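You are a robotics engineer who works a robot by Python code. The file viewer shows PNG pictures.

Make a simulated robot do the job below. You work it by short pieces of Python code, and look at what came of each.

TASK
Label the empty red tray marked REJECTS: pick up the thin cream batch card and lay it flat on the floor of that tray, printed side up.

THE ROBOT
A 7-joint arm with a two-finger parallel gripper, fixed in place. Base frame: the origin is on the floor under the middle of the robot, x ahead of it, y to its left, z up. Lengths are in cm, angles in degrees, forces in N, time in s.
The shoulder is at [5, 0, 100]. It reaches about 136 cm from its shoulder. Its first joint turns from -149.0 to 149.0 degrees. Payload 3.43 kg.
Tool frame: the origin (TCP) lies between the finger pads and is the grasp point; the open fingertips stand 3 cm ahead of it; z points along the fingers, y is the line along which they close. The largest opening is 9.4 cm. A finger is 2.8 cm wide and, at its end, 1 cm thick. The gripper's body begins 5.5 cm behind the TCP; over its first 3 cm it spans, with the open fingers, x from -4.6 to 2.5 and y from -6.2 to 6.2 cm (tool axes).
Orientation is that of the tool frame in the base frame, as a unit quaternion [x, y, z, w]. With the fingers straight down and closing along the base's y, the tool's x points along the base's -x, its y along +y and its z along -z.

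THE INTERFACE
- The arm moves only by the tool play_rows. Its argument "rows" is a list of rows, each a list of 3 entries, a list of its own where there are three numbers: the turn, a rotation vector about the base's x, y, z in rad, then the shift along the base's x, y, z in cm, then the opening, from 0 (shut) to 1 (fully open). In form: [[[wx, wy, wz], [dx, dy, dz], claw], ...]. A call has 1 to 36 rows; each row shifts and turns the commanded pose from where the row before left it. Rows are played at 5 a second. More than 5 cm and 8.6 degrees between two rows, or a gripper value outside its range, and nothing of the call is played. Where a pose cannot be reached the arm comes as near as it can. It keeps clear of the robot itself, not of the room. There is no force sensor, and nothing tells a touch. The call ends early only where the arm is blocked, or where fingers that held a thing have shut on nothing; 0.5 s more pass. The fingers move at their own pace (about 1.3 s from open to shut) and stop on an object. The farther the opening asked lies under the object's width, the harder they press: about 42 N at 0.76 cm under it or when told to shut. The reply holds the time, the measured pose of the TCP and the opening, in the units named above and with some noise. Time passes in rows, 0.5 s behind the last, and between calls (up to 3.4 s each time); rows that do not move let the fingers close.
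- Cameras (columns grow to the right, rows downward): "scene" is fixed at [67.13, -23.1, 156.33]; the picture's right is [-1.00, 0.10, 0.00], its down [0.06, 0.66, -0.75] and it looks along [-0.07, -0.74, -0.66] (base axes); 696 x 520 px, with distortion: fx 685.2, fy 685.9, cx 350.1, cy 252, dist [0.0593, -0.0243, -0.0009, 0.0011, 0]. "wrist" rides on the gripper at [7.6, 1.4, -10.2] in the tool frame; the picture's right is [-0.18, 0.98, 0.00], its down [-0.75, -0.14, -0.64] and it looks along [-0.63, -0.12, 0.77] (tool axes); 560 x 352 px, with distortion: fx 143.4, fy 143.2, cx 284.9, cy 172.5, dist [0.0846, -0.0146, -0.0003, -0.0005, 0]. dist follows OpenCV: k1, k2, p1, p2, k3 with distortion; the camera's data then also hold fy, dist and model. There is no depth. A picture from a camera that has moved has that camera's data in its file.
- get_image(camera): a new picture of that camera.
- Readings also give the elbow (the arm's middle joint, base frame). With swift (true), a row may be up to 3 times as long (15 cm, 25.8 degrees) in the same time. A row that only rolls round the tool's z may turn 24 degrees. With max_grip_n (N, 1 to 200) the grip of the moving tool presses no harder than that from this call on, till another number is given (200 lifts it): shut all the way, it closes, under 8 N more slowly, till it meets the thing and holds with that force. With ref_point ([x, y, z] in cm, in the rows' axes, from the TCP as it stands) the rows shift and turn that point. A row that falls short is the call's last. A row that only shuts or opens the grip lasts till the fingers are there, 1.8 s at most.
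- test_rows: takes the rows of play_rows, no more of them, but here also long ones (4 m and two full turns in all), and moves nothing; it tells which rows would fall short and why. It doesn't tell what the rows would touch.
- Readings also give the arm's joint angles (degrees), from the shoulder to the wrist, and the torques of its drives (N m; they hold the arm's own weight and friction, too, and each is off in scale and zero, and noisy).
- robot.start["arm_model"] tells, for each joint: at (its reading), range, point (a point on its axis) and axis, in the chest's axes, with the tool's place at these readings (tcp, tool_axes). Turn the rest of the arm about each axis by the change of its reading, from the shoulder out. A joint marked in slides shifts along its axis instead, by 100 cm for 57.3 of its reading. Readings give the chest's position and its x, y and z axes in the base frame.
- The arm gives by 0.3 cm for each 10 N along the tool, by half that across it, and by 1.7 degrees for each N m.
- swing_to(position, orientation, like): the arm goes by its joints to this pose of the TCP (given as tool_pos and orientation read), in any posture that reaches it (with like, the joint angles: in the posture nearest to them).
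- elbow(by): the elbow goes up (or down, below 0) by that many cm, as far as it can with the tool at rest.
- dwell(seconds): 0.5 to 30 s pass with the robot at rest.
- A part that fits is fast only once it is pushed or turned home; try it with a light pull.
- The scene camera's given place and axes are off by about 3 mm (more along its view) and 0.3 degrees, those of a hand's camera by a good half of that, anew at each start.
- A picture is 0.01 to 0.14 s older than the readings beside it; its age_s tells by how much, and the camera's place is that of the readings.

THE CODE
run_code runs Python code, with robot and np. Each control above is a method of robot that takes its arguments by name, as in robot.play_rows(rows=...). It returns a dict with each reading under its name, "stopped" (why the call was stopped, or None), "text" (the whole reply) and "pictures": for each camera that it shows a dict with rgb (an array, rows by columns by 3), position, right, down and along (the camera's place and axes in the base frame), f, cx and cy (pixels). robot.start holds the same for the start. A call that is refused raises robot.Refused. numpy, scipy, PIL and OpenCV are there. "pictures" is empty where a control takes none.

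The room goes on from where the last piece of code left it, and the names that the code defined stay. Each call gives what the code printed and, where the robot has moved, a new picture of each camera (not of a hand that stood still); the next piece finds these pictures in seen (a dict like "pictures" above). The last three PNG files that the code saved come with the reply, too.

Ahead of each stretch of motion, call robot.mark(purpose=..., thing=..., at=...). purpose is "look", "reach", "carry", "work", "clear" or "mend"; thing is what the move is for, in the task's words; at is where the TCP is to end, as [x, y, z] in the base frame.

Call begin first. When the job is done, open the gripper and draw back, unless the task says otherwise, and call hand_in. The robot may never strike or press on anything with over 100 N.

Request:
begin()

```text
The code runs in /workdir/runs/start0.
t: 0.0
tool_pos: [34.14, -92.59, 114.09]
orientation: [0.0, 1.0, 0.0, 0.001]
opening: 9.41
joint angles: [72.5, 109.4, 13.6, 16.8, 0.0, -109.4, -72.5]
joint torques: [2.46, 32.16, 16.28, 6.58, 0.24, -0.1, 0.02]
elbow: [31.44, -83.52, 130.8]
chest position: [0.02, 0.01, 100.13]
chest axes: [[1.0, 0.0, 0.0], [0.0, 1.0, 0.0], [0.0, 0.0, 1.0]]
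at 0 s; pictures: scene, wrist
```

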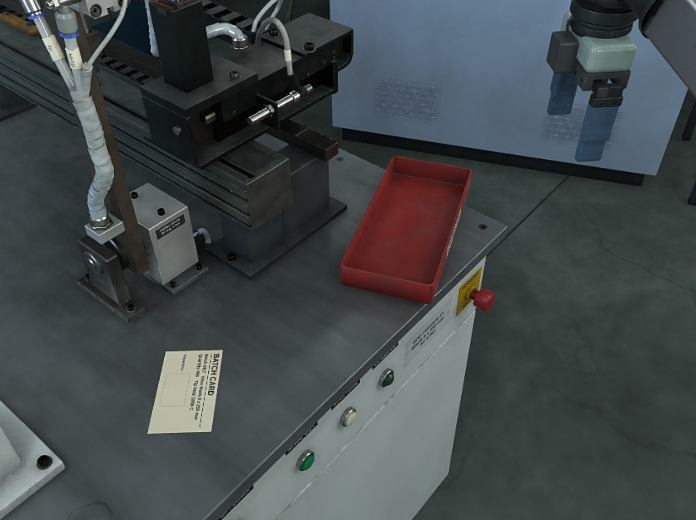

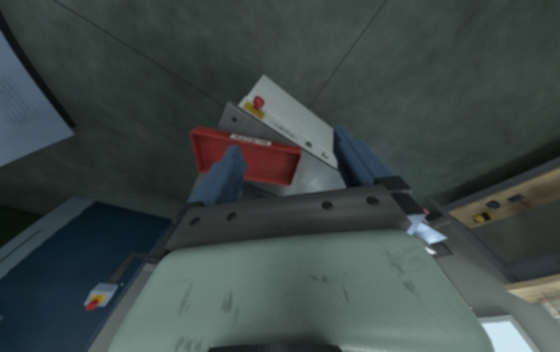

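```python
from PIL import Image
import cv2
s=robot.start
for k,v in s.items():
    if k!='pictures': print(k,v)
for k,p in s['pictures'].items():
    print(k,{a:b for a,b in p.items() if a!='rgb'})
sc=s['pictures']['scene']; wr=s['pictures']['wrist']
Image.fromarray(sc['rgb']).resize((1392,1040),Image.LANCZOS).save('a.png')
Image.fromarray(wr['rgb']).resize((1680,1056),Image.LANCZOS).save('b.png')
```

```text
stopped None
text t: 0.0
tool_pos: [34.14, -92.59, 114.09]
orientation: [0.0, 1.0, 0.0, 0.001]
opening: 9.41
joint angles: [72.5, 109.4, 13.6, 16.8, 0.0, -109.4, -72.5]
joint torques: [2.46, 32.16, 16.28, 6.58, 0.24, -0.1, 0.02]
elbow: [31.44, -83.52, 130.8]
chest position: [0.02, 0.01, 100.13]
chest axes: [[1.0, 0.0, 0.0], [0.0, 1.0, 0.0], [0.0, 0.0, 1.0]]
t 0.0
tool_pos [34.14, -92.59, 114.09]
orientation [0.0, 1.0, 0.0, 0.001]
opening 9.41
joint angles [72.5, 109.4, 13.6, 16.8, 0.0, -109.4, -72.5]
joint torques [2.46, 32.16, 16.28, 6.58, 0.24, -0.1, 0.02]
elbow [31.44, -83.52, 130.8]
chest position [0.02, 0.01, 100.13]
chest axes [[1.0, 0.0, 0.0], [0.0, 1.0, 0.0], [0.0, 0.0, 1.0]]
arm_model {'at': [72.52, 109.42, 13.58, 16.8, -0.01, -109.42, -72.52], 'range': [[-147.0, 147.0], [38.0, 138.0], [0.0, 19.0], [0.0, 19.0], [-164.0, 164.0], [-115.0, 115.0], [-172.0, 172.0]], 'point': [[5.0, 0.0, -13.0], [5.0, 0.0, 0.0], [22.48, -55.5, 20.52], [31.35, -83.69, 30.94], [31.35, -83.69, 30.94], [34.18, -92.68, 34.26], [34.18, -92.68, 27.76]], 'axis': [[0.0, 0.0, -1.0], [-0.9538, -0.3003, 0.0], [0.2833, -0.8995, 0.3325], [0.2833, -0.8995, 0.3325], [0.2833, -0.8995, 0.3325], [-0.9538, -0.3003, 0.0001], [-0.0001, -0.0001, -1.0]], 'slides': [False, False, True, True, False, False, False], 'tcp': [34.18, -92.68, 14.26], 'tool_axes': [[-1.0, 0.0, 0.0001], [0.0, 1.0, -0.0001], [-0.0001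, -0.0001, -1.0]]}
scene {'position': array([ 67.13, -23.1 , 156.33]), 'right': array([-0.9953,  0.0971,  0.    ]), 'down': array([ 0.0645,  0.6613, -0.7473]), 'along': array([-0.0726, -0.7438, -0.6645]), 'f': 685.2, 'cx': 350.1, 'cy': 252.0, 'fy': 685.9, 'dist': array([ 0.0593, -0.0243, -0.0009,  0.0011,  0.    ]), 'model': 'radial', 'age_s': 0.032}
wrist {'position': array([ 26.5 , -91.33, 124.6 ]), 'right': array([1.848e-01, 9.828e-01, 9.000e-04]), 'down': array([ 0.7523, -0.142 ,  0.6433]), 'along': array([ 0.6324, -0.1182, -0.7656]), 'f': 143.4, 'cx': 284.9, 'cy': 172.5, 'fy': 143.2, 'dist': array([ 0.0846, -0.0146, -0.0003, -0.0005,  0.    ]), 'model': 'radial', 'age_s': 0.046}
at 0 s; pictures: a.png, b.png
```

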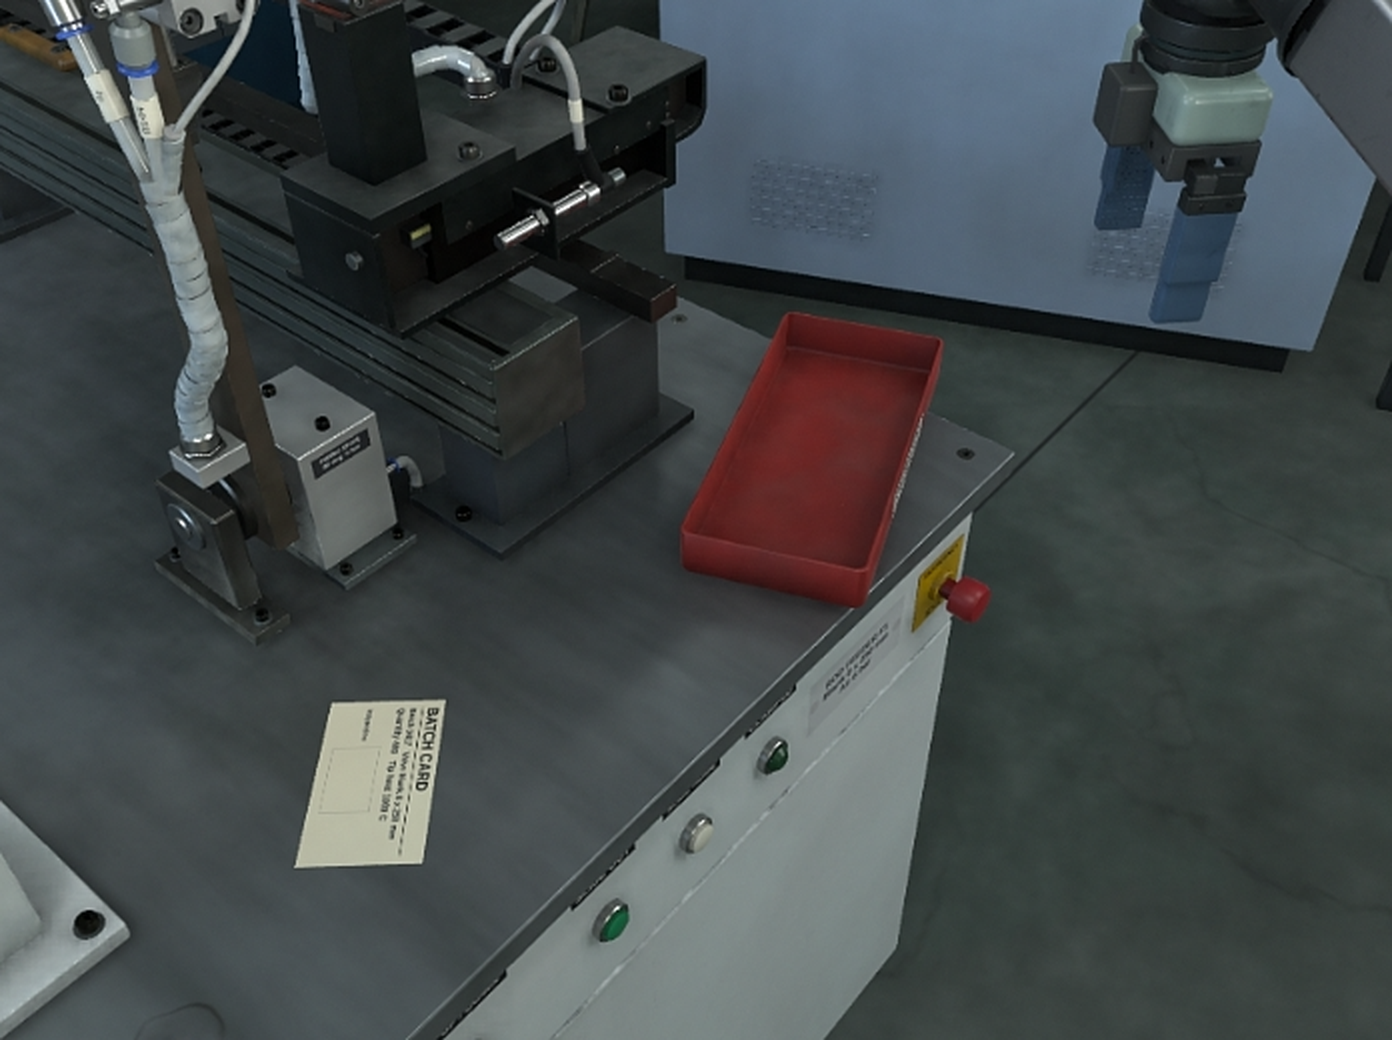

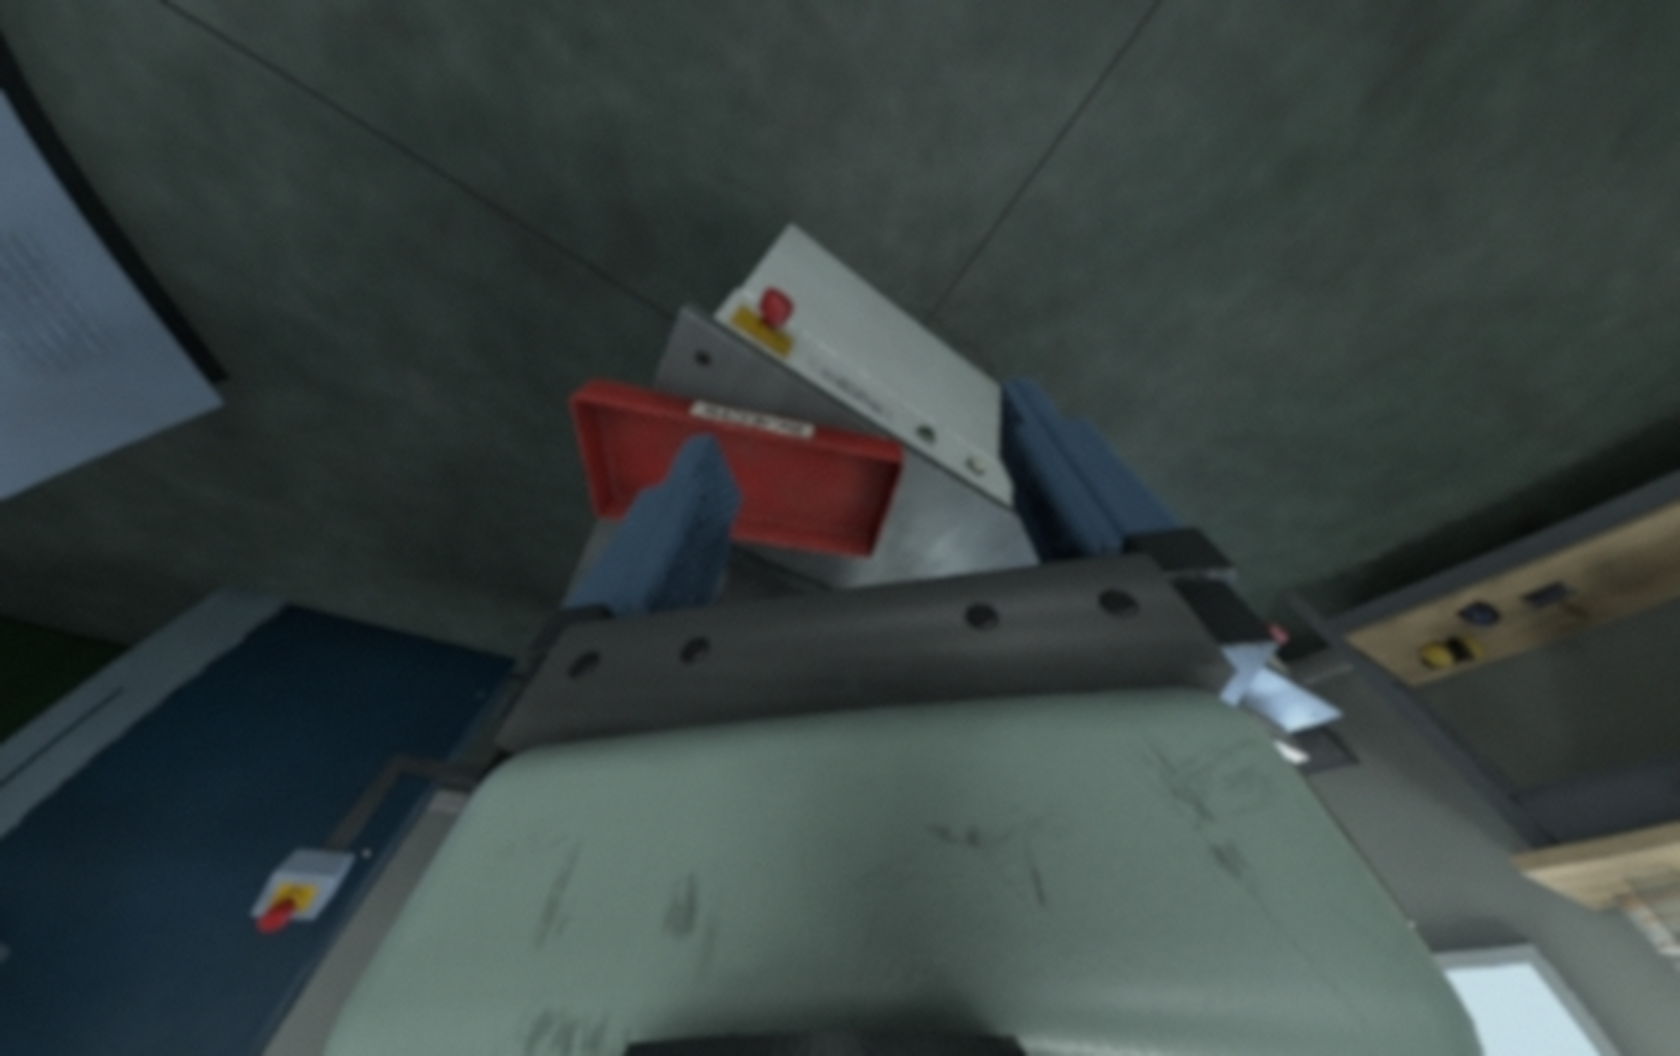

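```python
def grab(cam,n=8):
    ims=[]
    for i in range(n):
        r=robot.get_image(camera=cam); p=r['pictures'][cam]; ims.append(p['rgb'].astype(float))
    p=dict(p); p['rgb']=np.clip(np.mean(ims,0),0,255).round().astype(np.uint8); p['rd']={k:v for k,v in r.items() if k!='pictures'}
    return p
def K(p): return np.array([[p['f'],0,p['cx']],[0,p['fy'],p['cy']],[0,0,1.]])
def Rm(p): return np.array([p['right'],p['down'],p['along']])
def ray(p,uv):
    x=cv2.undistortPointsIter(np.array([[uv]],float),K(p),np.array(p['dist']),None,None,(3,100,1e-10))[0,0]
    d=Rm(p).T@np.array([x[0],x[1],1]); return d/np.linalg.norm(d)
def proj(p,P):
    P=np.atleast_2d(P).astype(float); c=(P-p['position'])@Rm(p).T
    return cv2.projectPoints(c,np.zeros(3),np.zeros(3),K(p),np.array(p['dist']))[0][:,0]
def onz(p,uv,z):
    d=ray(p,uv); return p['position']+d*(z-p['position'][2])/d[2]
def tri(obs):
    A=np.zeros((3,3));b=np.zeros(3)
    for p,uv in obs:
        d=ray(p,uv);M=np.eye(3)-np.outer(d,d);A+=M;b+=M@p['position']
    X=np.linalg.solve(A,b)
    return X,[ (proj(p,X)[0]-uv).round(1) for p,uv in obs]
from PIL import ImageDraw
def crop(p,box,s,name,gain=1.0,step=10,pts=None):
    x0,y0,x1,y1=box
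    a=np.clip(p['rgb'][y0:y1,x0:x1].astype(float)*gain,0,255).astype(np.uint8)
    im=Image.fromarray(a).resize(((x1-x0)*s,(y1-y0)*s),Image.BICUBIC); d=ImageDraw.Draw(im)
    for x in range((x0//step+1)*step,x1,step):
        X=(x-x0+.5)*s; d.line([X,0,X,8],fill='yellow'); d.text((X+2,8),str(x),fill='yellow')
        for y in range((y0//step+1)*step,y1,step):
            Y=(y-y0+.5)*s; d.ellipse([X-1,Y-1,X+1,Y+1],fill='yellow')
    for y in range((y0//step+1)*step,y1,step):
        Y=(y-y0+.5)*s; d.line([0,Y,8,Y],fill='yellow'); d.text((10,Y-5),str(y),fill='yellow')
    if pts is not None:
        for u,v in pts:
            X=(u-x0+.5)*s;Y=(v-y0+.5)*s; d.ellipse([X-3,Y-3,X+3,Y+3],outline='cyan')
    im.save(name)
S0=grab('scene');W0=grab('wrist')
print(S0['rd']['text']); print(W0['position'])
crop(S0,(330,140,520,330),6,'a.png',1.5)
crop(W0,(180,60,350,200),7,'b.png',1.5)
crop(S0,(130,330,250,450),9,'c.png',1.2)
```

```text
taken
[ 26.5  -91.33 124.6 ]
at 0 s; pictures: a.png, b.png, c.png
```

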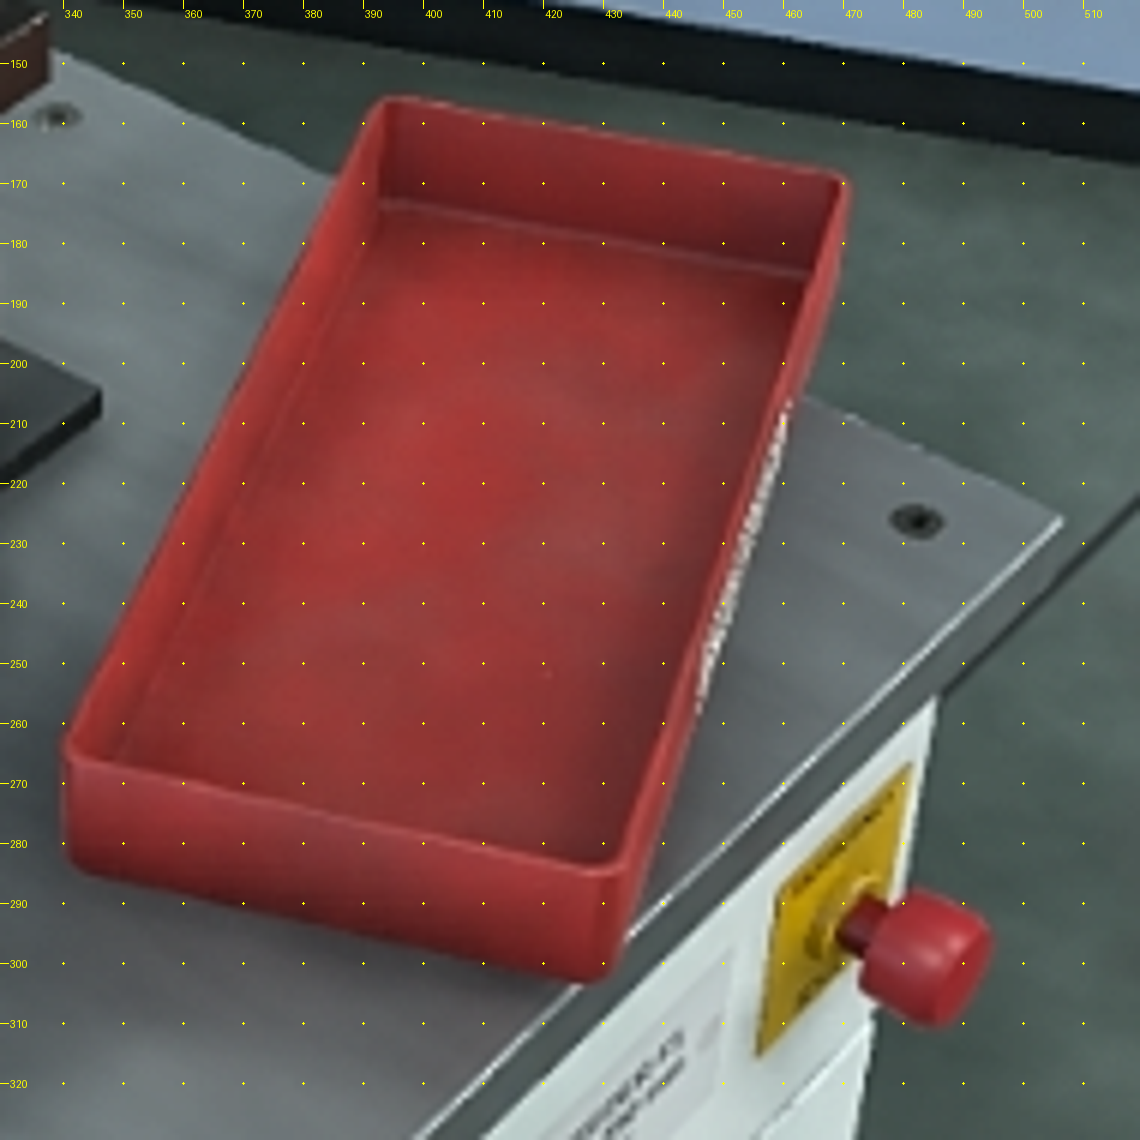

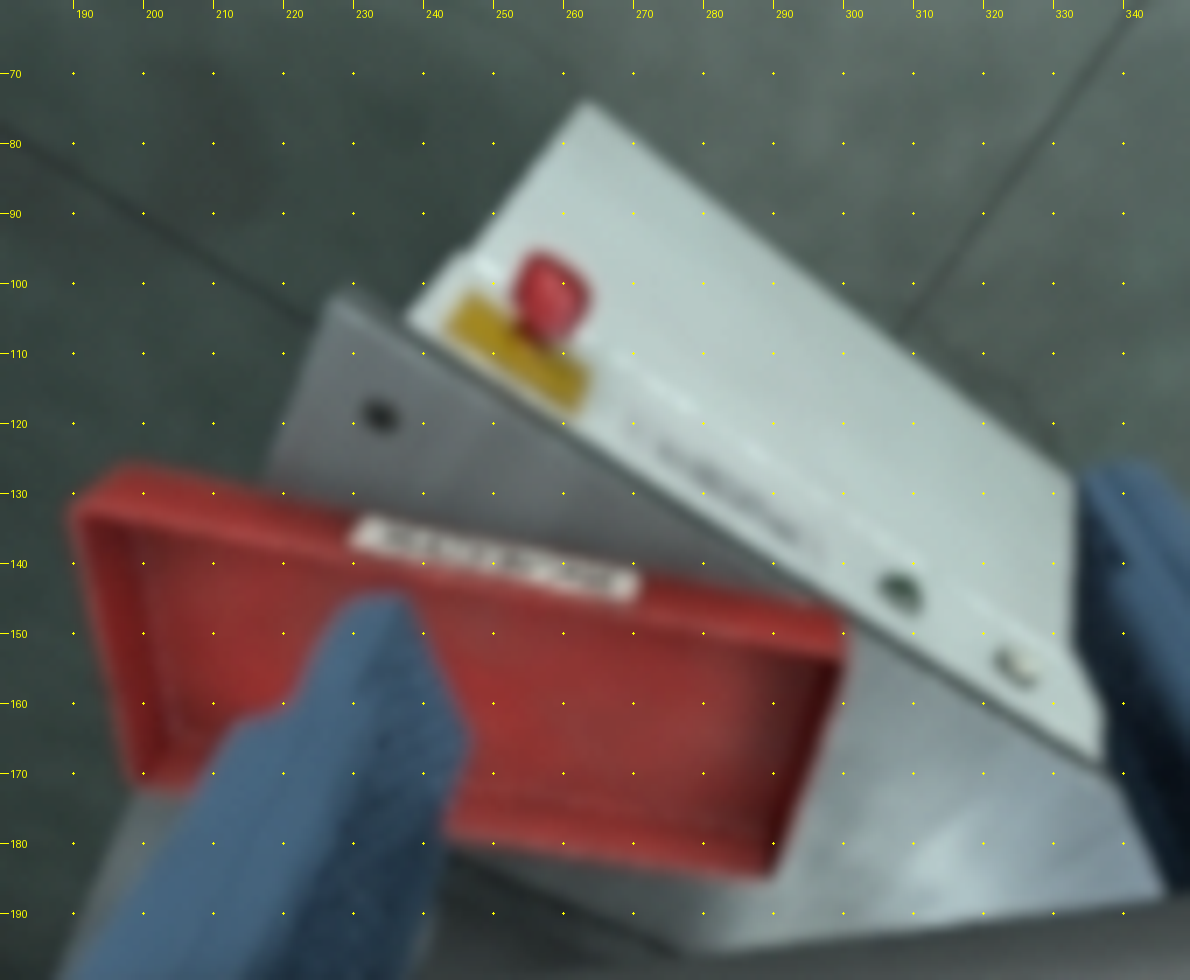

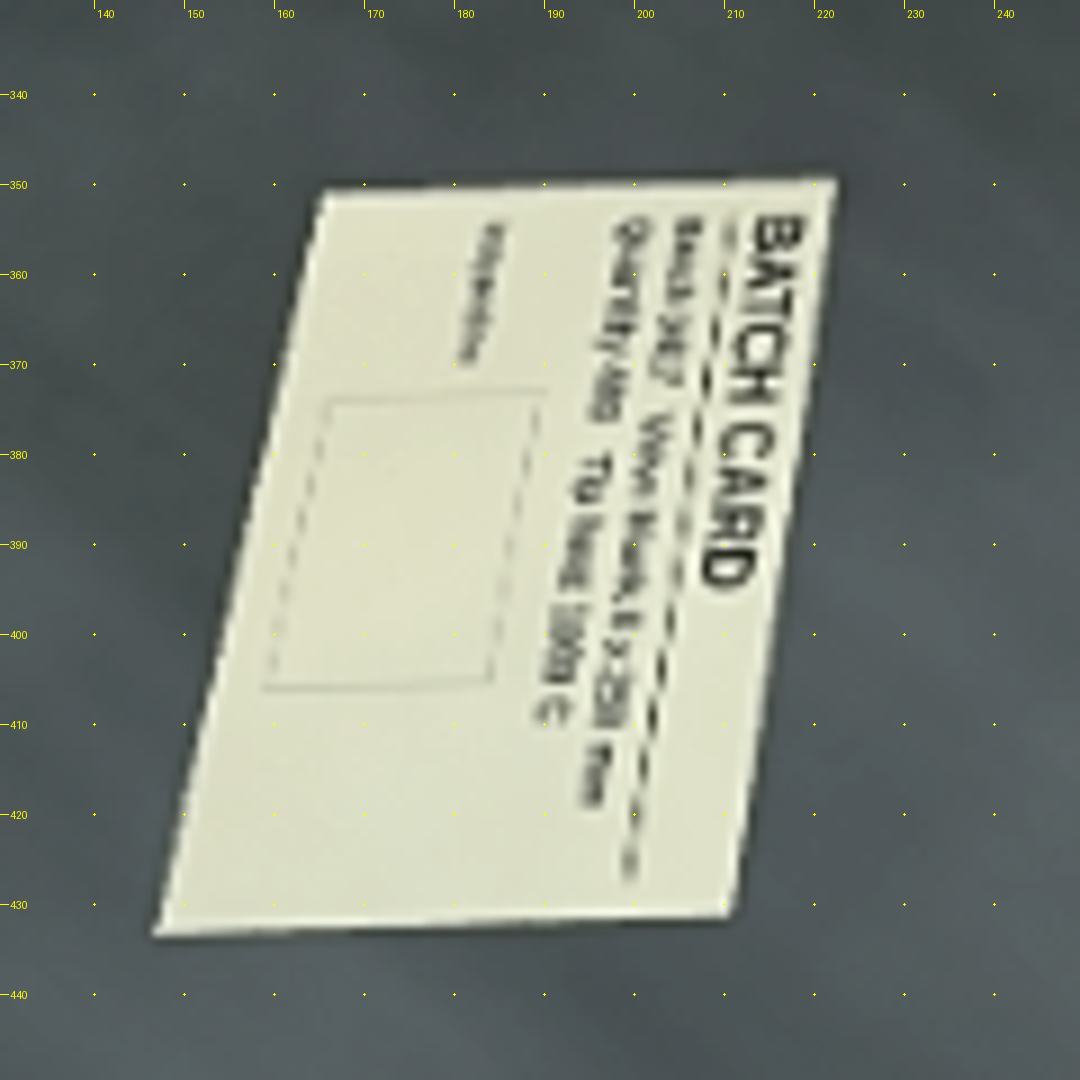

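```python
np.set_printoptions(precision=2,suppress=True)
m={'hole':((482.4,226.4),(233.8,118.9)),'corner':((506.5,226),(227,102)),
'trayFR':((470.8,168.8),(189.5,132.5)),'trayNR':((432.5,285.5),(300.3,153.5)),'trayNL':((340,264.5),(289.5,185)),'trayFL':((393,155.5),(198.5,171.5)),
'estop':((485,299),(258.2,101.8)),'btn1':((387.5,378),(308.2,144)),'btn2':((349,417),(325,154.7)),'yel':((456,315.5),(264,113))}
for k,(a,b) in m.items(): print(k,*tri([(S0,a),(W0,b)]))
cc=[(165.3,350.7),(222.6,349.3),(210.8,431.3),(146.7,433.5)]
for z in (88,89,90,91,92):
    P=np.array([onz(S0,c,z) for c in cc]); print(z,P.mean(0),np.linalg.norm(P-np.roll(P,-1,0),axis=1))
crop(S0,(180,330,440,520),5,'a.png',1.5,20)
crop(S0,(0,0,360,340),3,'b.png',1.7,20)
```

```text
hole [  37.63 -107.02   85.43] [array([-1.7, -1.6]), array([ 0.6, -1.3])]
corner [  33.6  -107.06   85.11] [array([-1.8, -1.4]), array([ 0.5, -1.5])]
trayFR [  37.71 -117.08   89.89] [array([-1.4, -2.1]), array([ 1. , -1.5])]
trayNR [ 49.22 -90.81  88.98] [array([-2.3, -2.2]), array([ 0.8, -1.4])]
trayNL [ 61.59 -96.16  89.  ] [array([-0.8, -1.2]), array([ 0.3, -0.5])]
trayFL [  49.98 -122.67   89.49] [array([-0.5, -1.1]), array([ 0.5, -0.6])]
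estop [  37.14 -101.73   74.  ] [array([-2.6, -1.8]), array([ 0.6, -1.7])]
btn1 [ 55.51 -87.18  73.55] [array([-1.9, -1.6]), array([ 0.5, -0.9])]
btn2 [ 61.9  -80.77  73.57] [array([-1.6, -1.4]), array([ 0.4, -0.6])]
yel [  41.73 -101.54   70.64] [array([-2.3, -1.8]), array([ 0.6, -1.4])]
88 [ 81.95 -76.51  88.  ] [ 7.32 12.25  7.3  12.29]
89 [ 81.73 -75.72  89.  ] [ 7.21 12.07  7.2  12.11]
90 [ 81.52 -74.94  90.  ] [ 7.1  11.89  7.09 11.93]
91 [ 81.3  -74.16  91.  ] [ 7.   11.72  6.98 11.75]
92 [ 81.08 -73.38  92.  ] [ 6.89 11.54  6.88 11.57]
at 0 s; pictures: a.png, b.png
```

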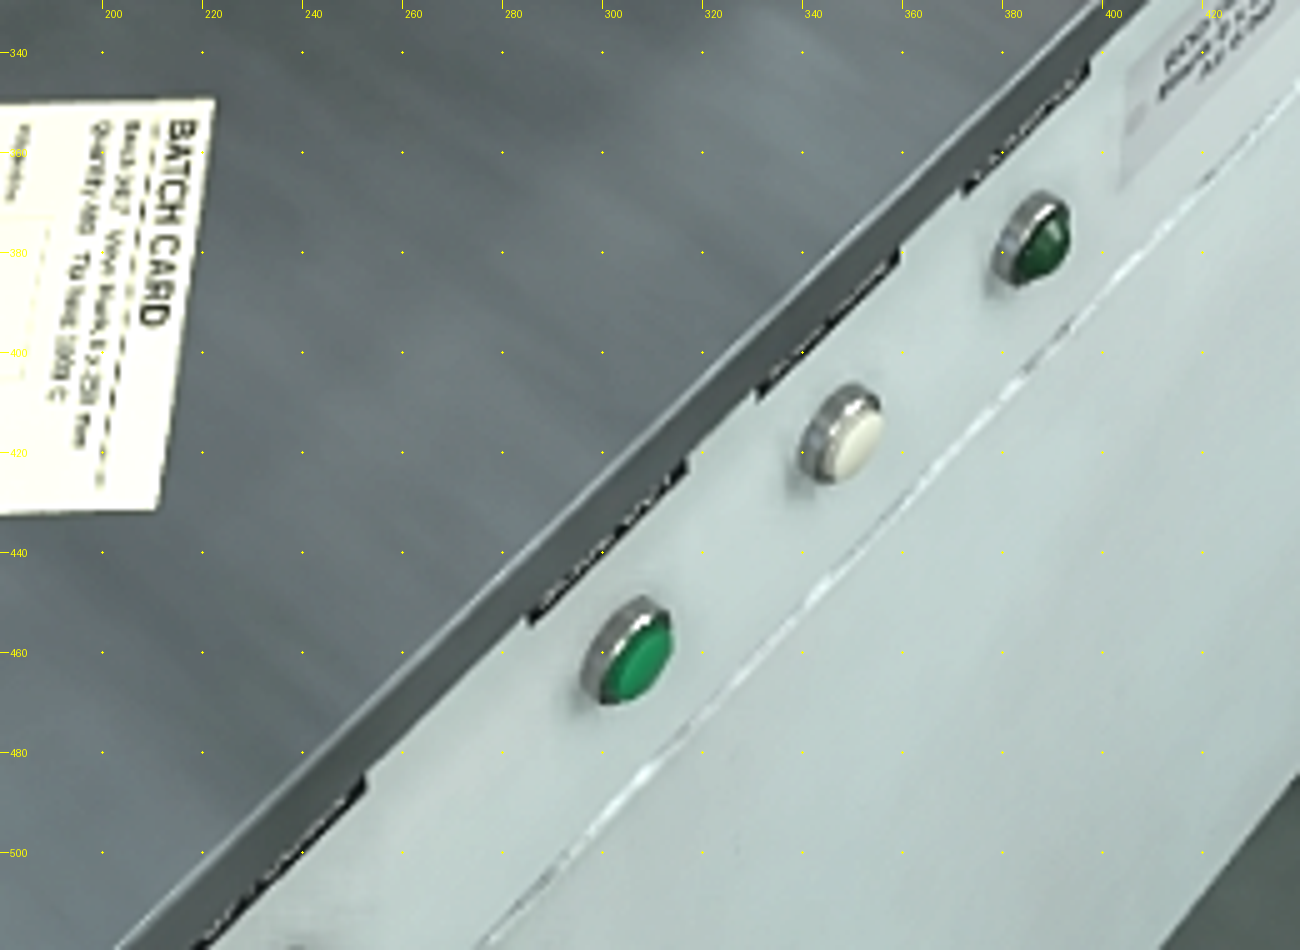

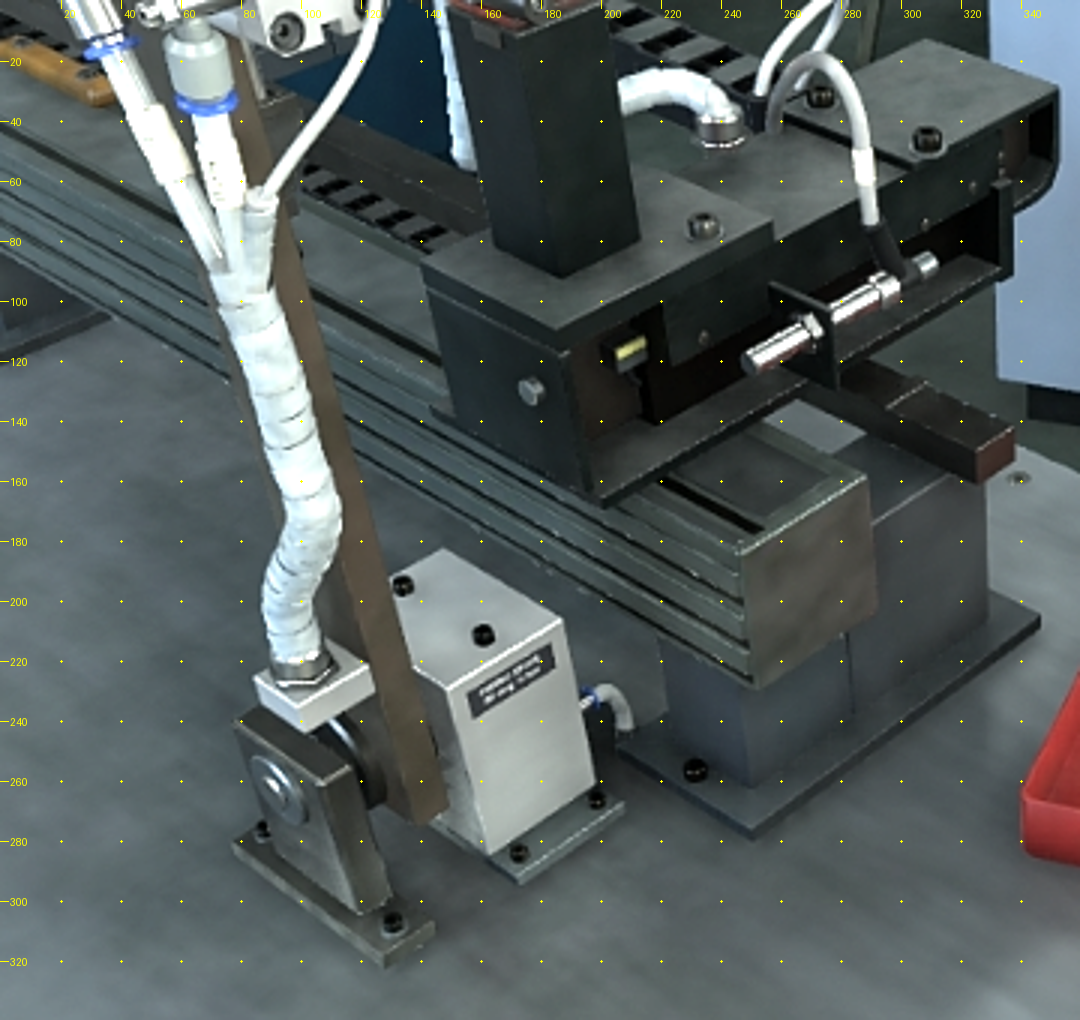

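```python
from scipy.spatial.transform import Rotation as Rot
from scipy.ndimage import map_coordinates
Z=85.2
P=np.array([onz(S0,c,Z) for c in cc]); print(P,P.mean(0))
ax=(P[2]+P[3]-P[0]-P[1]); print('long axis',np.degrees(np.arctan2(ax[1],ax[0])))
E=np.array([onz(S0,c,Z) for c in [(506.5,226),(398.5,329),(300,425),(203,519)]]); print(E, np.degrees(np.arctan2(*(E[-1]-E[0])[1::-1])))
for k,c in {'bracket':(128,321),'bracket2':(78,285),'drive':(173,294),'foot':(251,279),'foot2':(346,208),'white':(65,468)}.items(): print(k,onz(S0,c,Z))
T0=np.array(s['tool_pos']);R0=Rot.from_quat(s['orientation'])
pts=[[x,y,3] for x in(-1.4,1.4) for y in(-5.7,-4.7,4.7,5.7)]+[[x,y,z] for x in(-4.6,2.5) for y in(-6.2,6.2) for z in(-5.5,-8.5)]
crop(S0,(530,0,670,175),7,'a.png',1.5,10,proj(S0,T0+R0.apply(pts)))
crop(W0,(150,100,440,270),5,'b.png',1.7,10,proj(W0,T0+R0.apply(pts)))
print(robot.get_image(camera='scene').keys())
```

```text
[[ 85.93 -85.33  85.2 ]
 [ 78.33 -84.81  85.2 ]
 [ 79.19 -72.08  85.2 ]
 [ 86.78 -72.56  85.2 ]] [ 82.56 -78.69  85.2 ]
long axis 86.20087273857295
[[  33.45 -106.57   85.2 ]
 [  54.24  -86.1    85.2 ]
 [  68.48  -71.88   85.2 ]
 [  79.39  -61.12   85.2 ]] 44.68814452299804
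bracket [ 91.65 -91.3   85.2 ]
bracket2 [ 99.92 -99.32  85.2 ]
drive [ 85.94 -96.06  85.2 ]
foot [ 74.69 -98.12  85.2 ]
foot2 [  58.96 -113.87   85.2 ]
white [ 95.42 -68.92  85.2 ]
dict_keys(['stopped', 'text', 'taken', 'pictures'])
at 0 s; pictures: a.png, b.png
```

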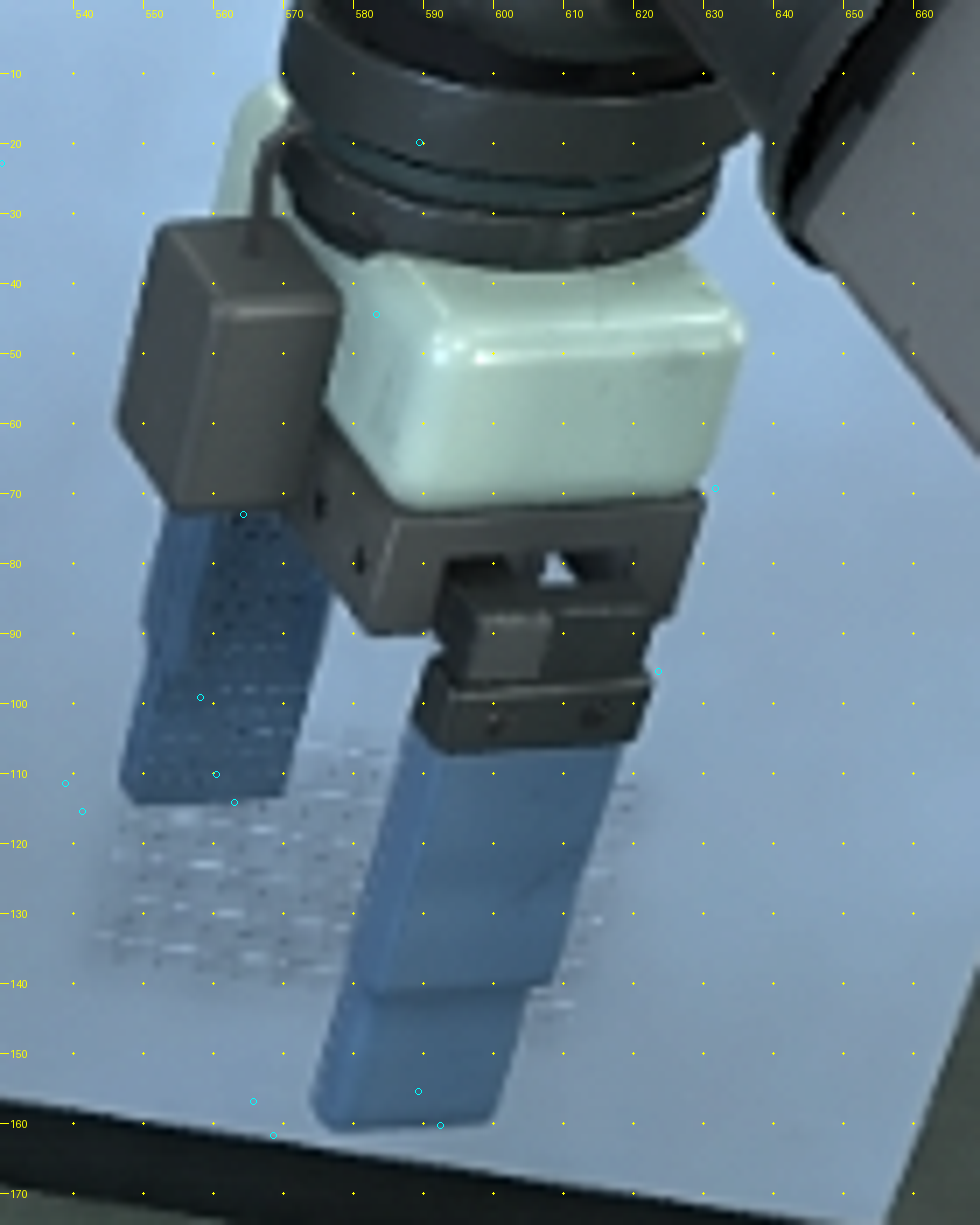

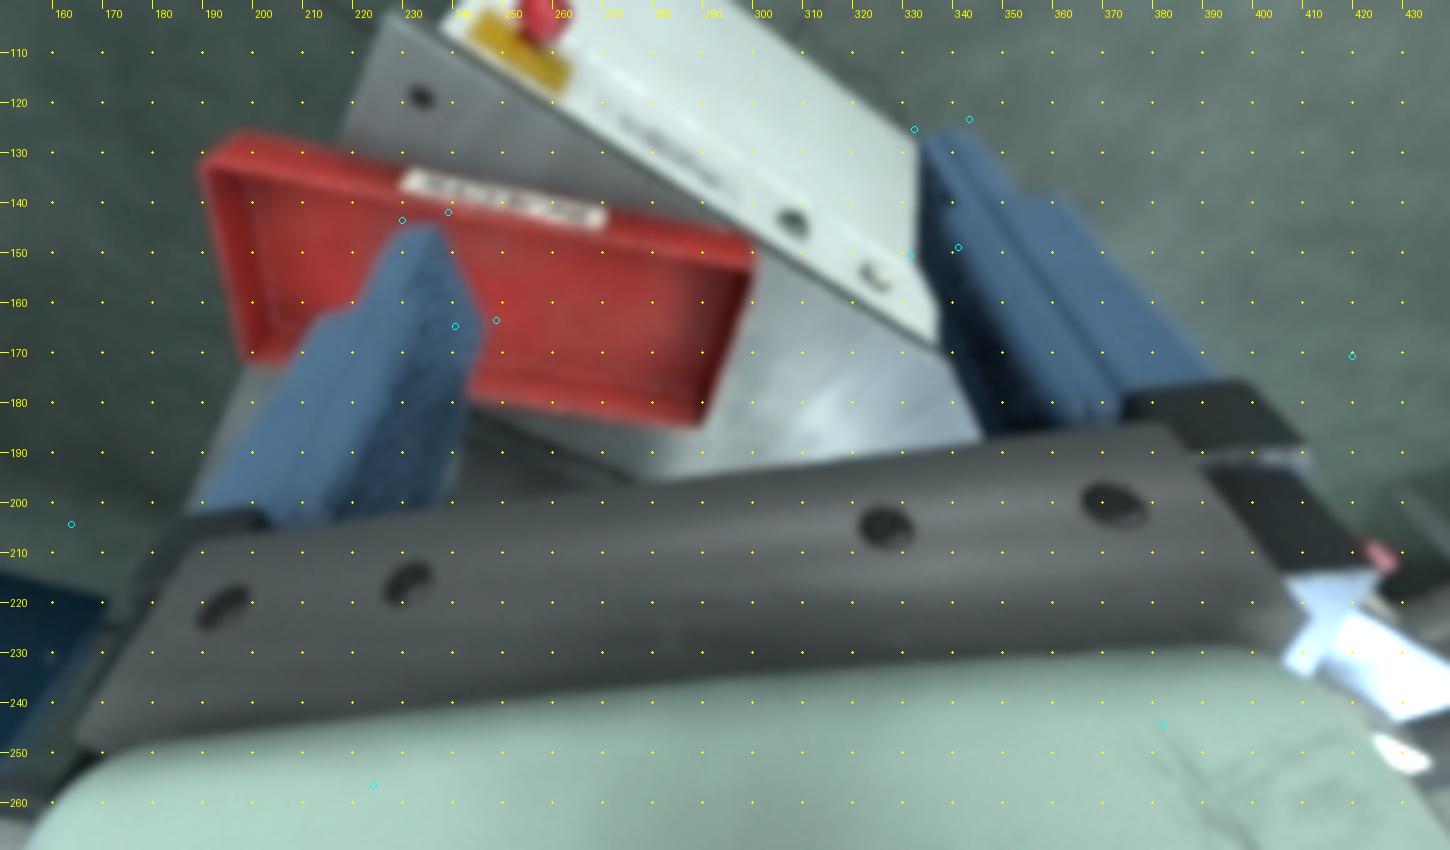

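```python
from scipy.spatial.transform import Slerp
cmd={'p':np.array([34.17,-92.66,114.25]),'R':Rot.from_quat([0,1,0,0]),'g':1.0}
def Rtool(yaw,tilt):
    # yaw: heading of the fingers when horizontal; tilt: angle below horizontal (90 = straight down)
    h=np.array([np.cos(np.radians(yaw)),np.sin(np.radians(yaw)),0]); t=np.radians(tilt)
    z=h*np.cos(t)+np.array([0,0,-np.sin(t)]); y=-h*np.sin(t)+np.array([0,0,-np.cos(t)])
    return Rot.from_matrix(np.array([np.cross(y,z),y,z]).T)
def mkrows(poses,start=None):
    st=start or cmd
    p,R=st['p'],st['R']; rows=[]
    for q,Q,g in poses:
        rows.append([(Q*R.inv()).as_rotvec().tolist(),(np.array(q)-p).tolist(),float(np.clip(g,0,1))]); p,R=np.array(q),Q
    return rows
def lim(rows): return max(np.degrees(np.linalg.norm(r[0])) for r in rows),max(np.linalg.norm(r[1]) for r in rows)
log=[]
def play(poses,**kw):
    rows=mkrows(poses); r=robot.play_rows(rows=rows,**kw)
    cmd.update(p=np.array(poses[-1][0],float),R=poses[-1][1],g=poses[-1][2]); log.append((dict(cmd),r))
    print(r['text']); print('stopped',r['stopped'],'cmd',cmd['p'],'err',np.array(r['tool_pos'])-cmd['p'],np.degrees((Rot.from_quat(r['orientation'])*cmd['R'].inv()).as_rotvec()))
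    return r
def ease(u): return u*u*(3-2*u)
def bez(C,u):
    C=[np.array(c,float) for c in C]
    while len(C)>1: C=[a*(1-u)+b*u for a,b in zip(C,C[1:])]
    return C[0]
def curve(C,R1,g1,n,st=None):
    st=st or cmd
    sl=Slerp([0,1],Rot.concatenate([st['R'],R1])); out=[]
    for i in range(1,n+1):
        u=ease(i/n); out.append((bez([st['p']]+C,u),sl(u),st['g']+(g1-st['g'])*min(1,i/n*1.5)))
    return out
ps=curve([[72,-78,101],[83.2,-80,92.0]],Rtool(-93.8,90),0.36,19)
print(lim(mkrows(ps))); t=robot.test_rows(rows=mkrows(ps)); print(t['text'])
robot.mark(purpose='reach',thing='batch card',at=[83.2,-80,88.2])
r=play(ps)
S1=grab('scene');W1=grab('wrist');T1=cmd['p'].copy();R1=cmd['R']
print(W1['position'],T1+R1.apply([7.6,1.4,-10.2]))
def tips(o): return [[x,y,3] for x in(-1.4,1.4) for y in(-o/2-1,-o/2,o/2,o/2+1)]
crop(S1,(120,290,260,450),7,'a.png',1.2,10,proj(S1,T1+R1.apply(tips(r['opening']))))
crop(W1,(190,60,390,210),7,'b.png',1.0,10,np.vstack([proj(W1,T1+R1.apply(tips(r['opening']))),proj(W1,P)]))
```

```text
(np.float64(0.29972299168975086), np.float64(4.888379985976853))
every row is in reach
t: 4.2
tool_pos: [83.29, -80.13, 92.03]
orientation: [0.033, 0.999, 0.001, 0.001]
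opening: 3.42
joint angles: [45.7, 96.1, 16.6, 19.3, 0.3, -96.2, -41.9]
joint torques: [2.52, 37.65, 6.77, -0.15, 0.05, 0.07, 0.1]
elbow: [76.23, -73.38, 110.61]
joints allow a turn about the tool's z of: [210.0, -130.0]
chest position: [0.02, 0.01, 100.13]
chest axes: [[1.0, 0.0, 0.0], [0.0, 1.0, 0.0], [0.0, 0.0, 1.0]]
stopped None cmd [ 83.2 -80.   92. ] err [ 0.09 -0.13  0.03] [ 0.11 -0.12  0.02]
[ 75.63 -78.25 102.45] [ 75.71 -78.1  102.2 ]
at 4 s; pictures: scene, wrist, a.png, b.png
```

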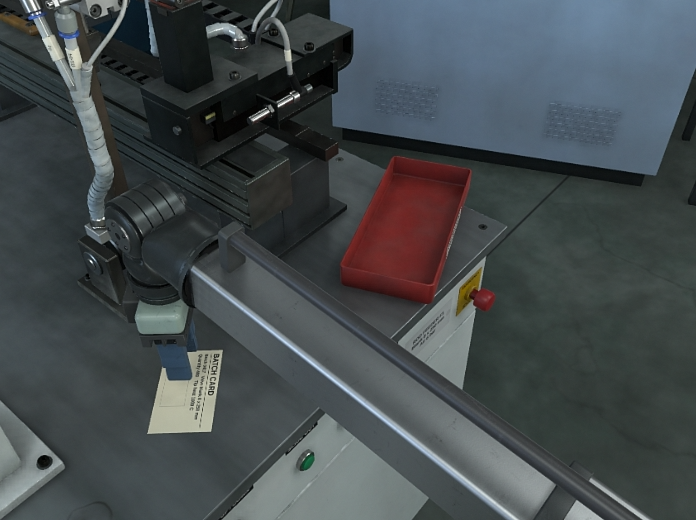

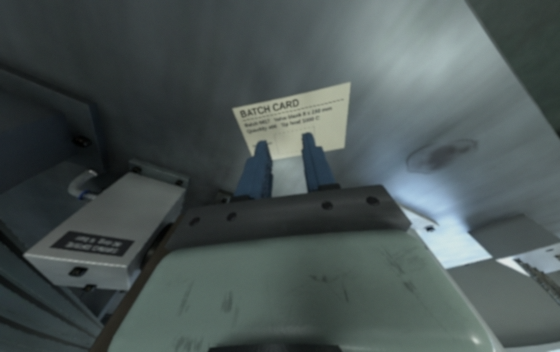

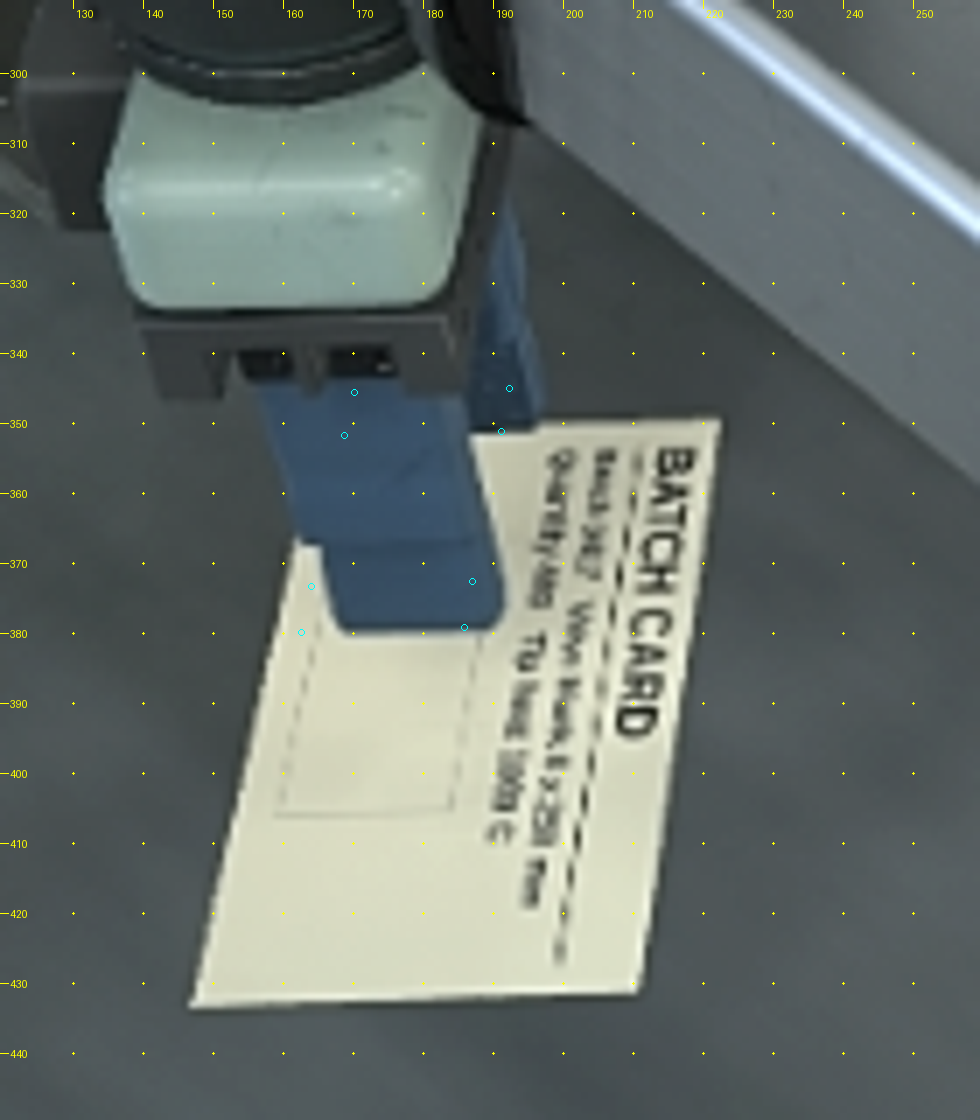

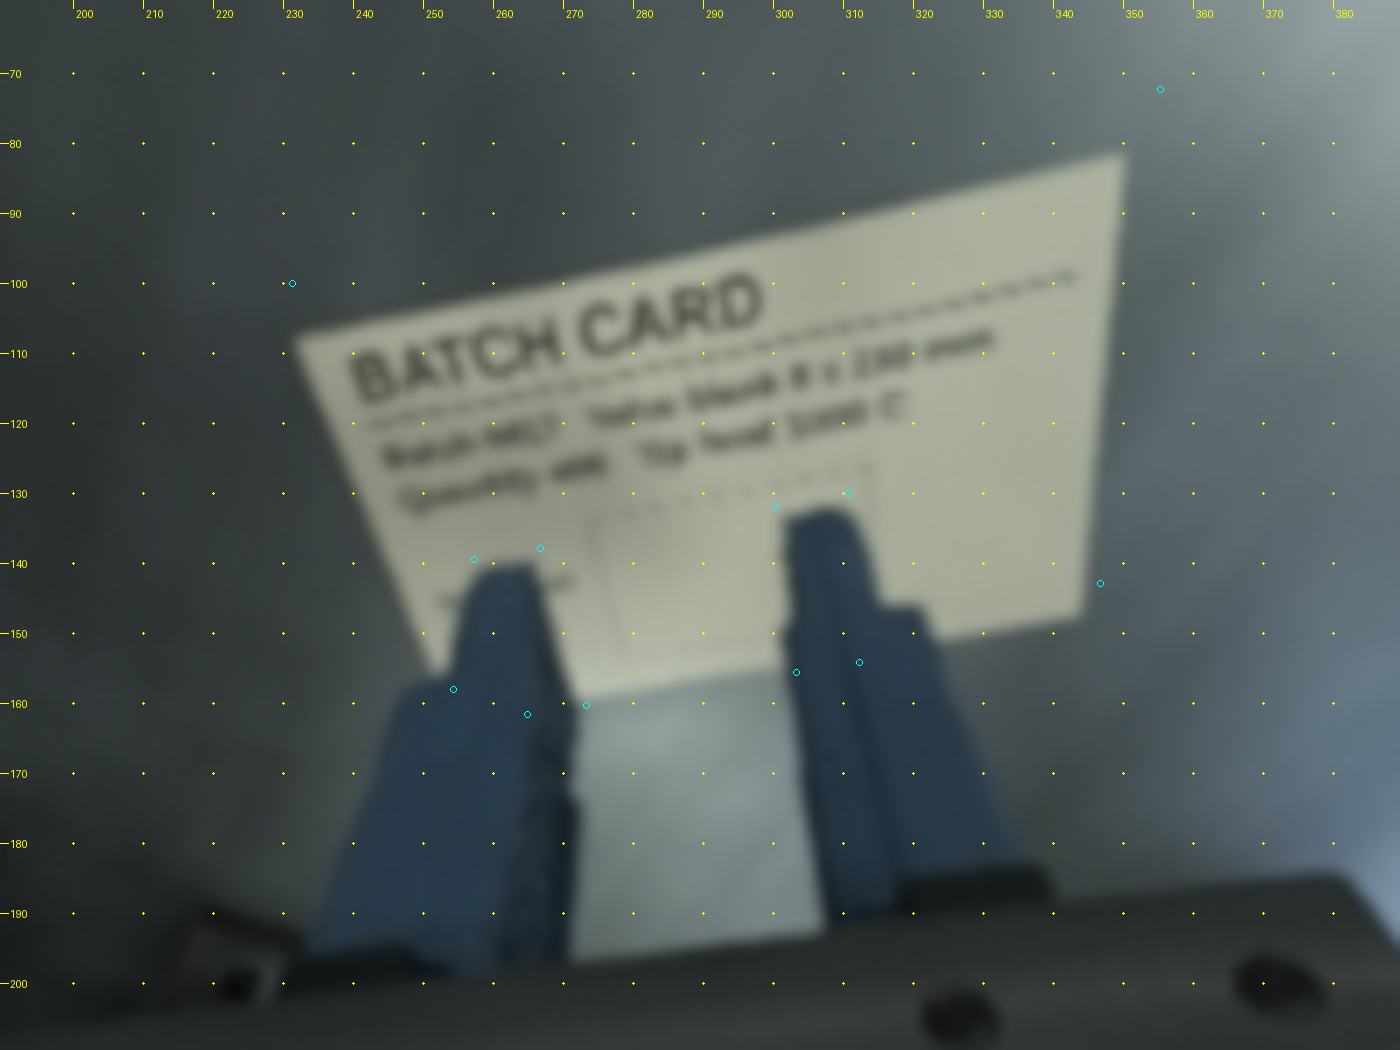

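```python
crop(W1,(20,110,220,300),6,'a.png',2.0,10)
crop(W1,(400,0,560,260),4,'b.png',1.0,10)
crop(S0,(0,420,100,510),8,'c.png',1.2,10)
for W,T,R in((W0,T0,R0),(W1,T1,R1)):
    print(R.inv().apply(W['position']-T), R.inv().apply(Rm(W)).round(4).tolist())
```

```text
[  7.62   1.26 -10.53] [[-0.1848, 0.9828, -0.0005], [-0.7536, -0.142, -0.6418], [-0.6309, -0.1182, 0.7669]]
[  7.67   1.24 -10.45] [[-0.1822, 0.9832, -0.0053], [-0.7524, -0.143, -0.643], [-0.6329, -0.1132, 0.7659]]
at 4 s; pictures: a.png, b.png, c.png
```

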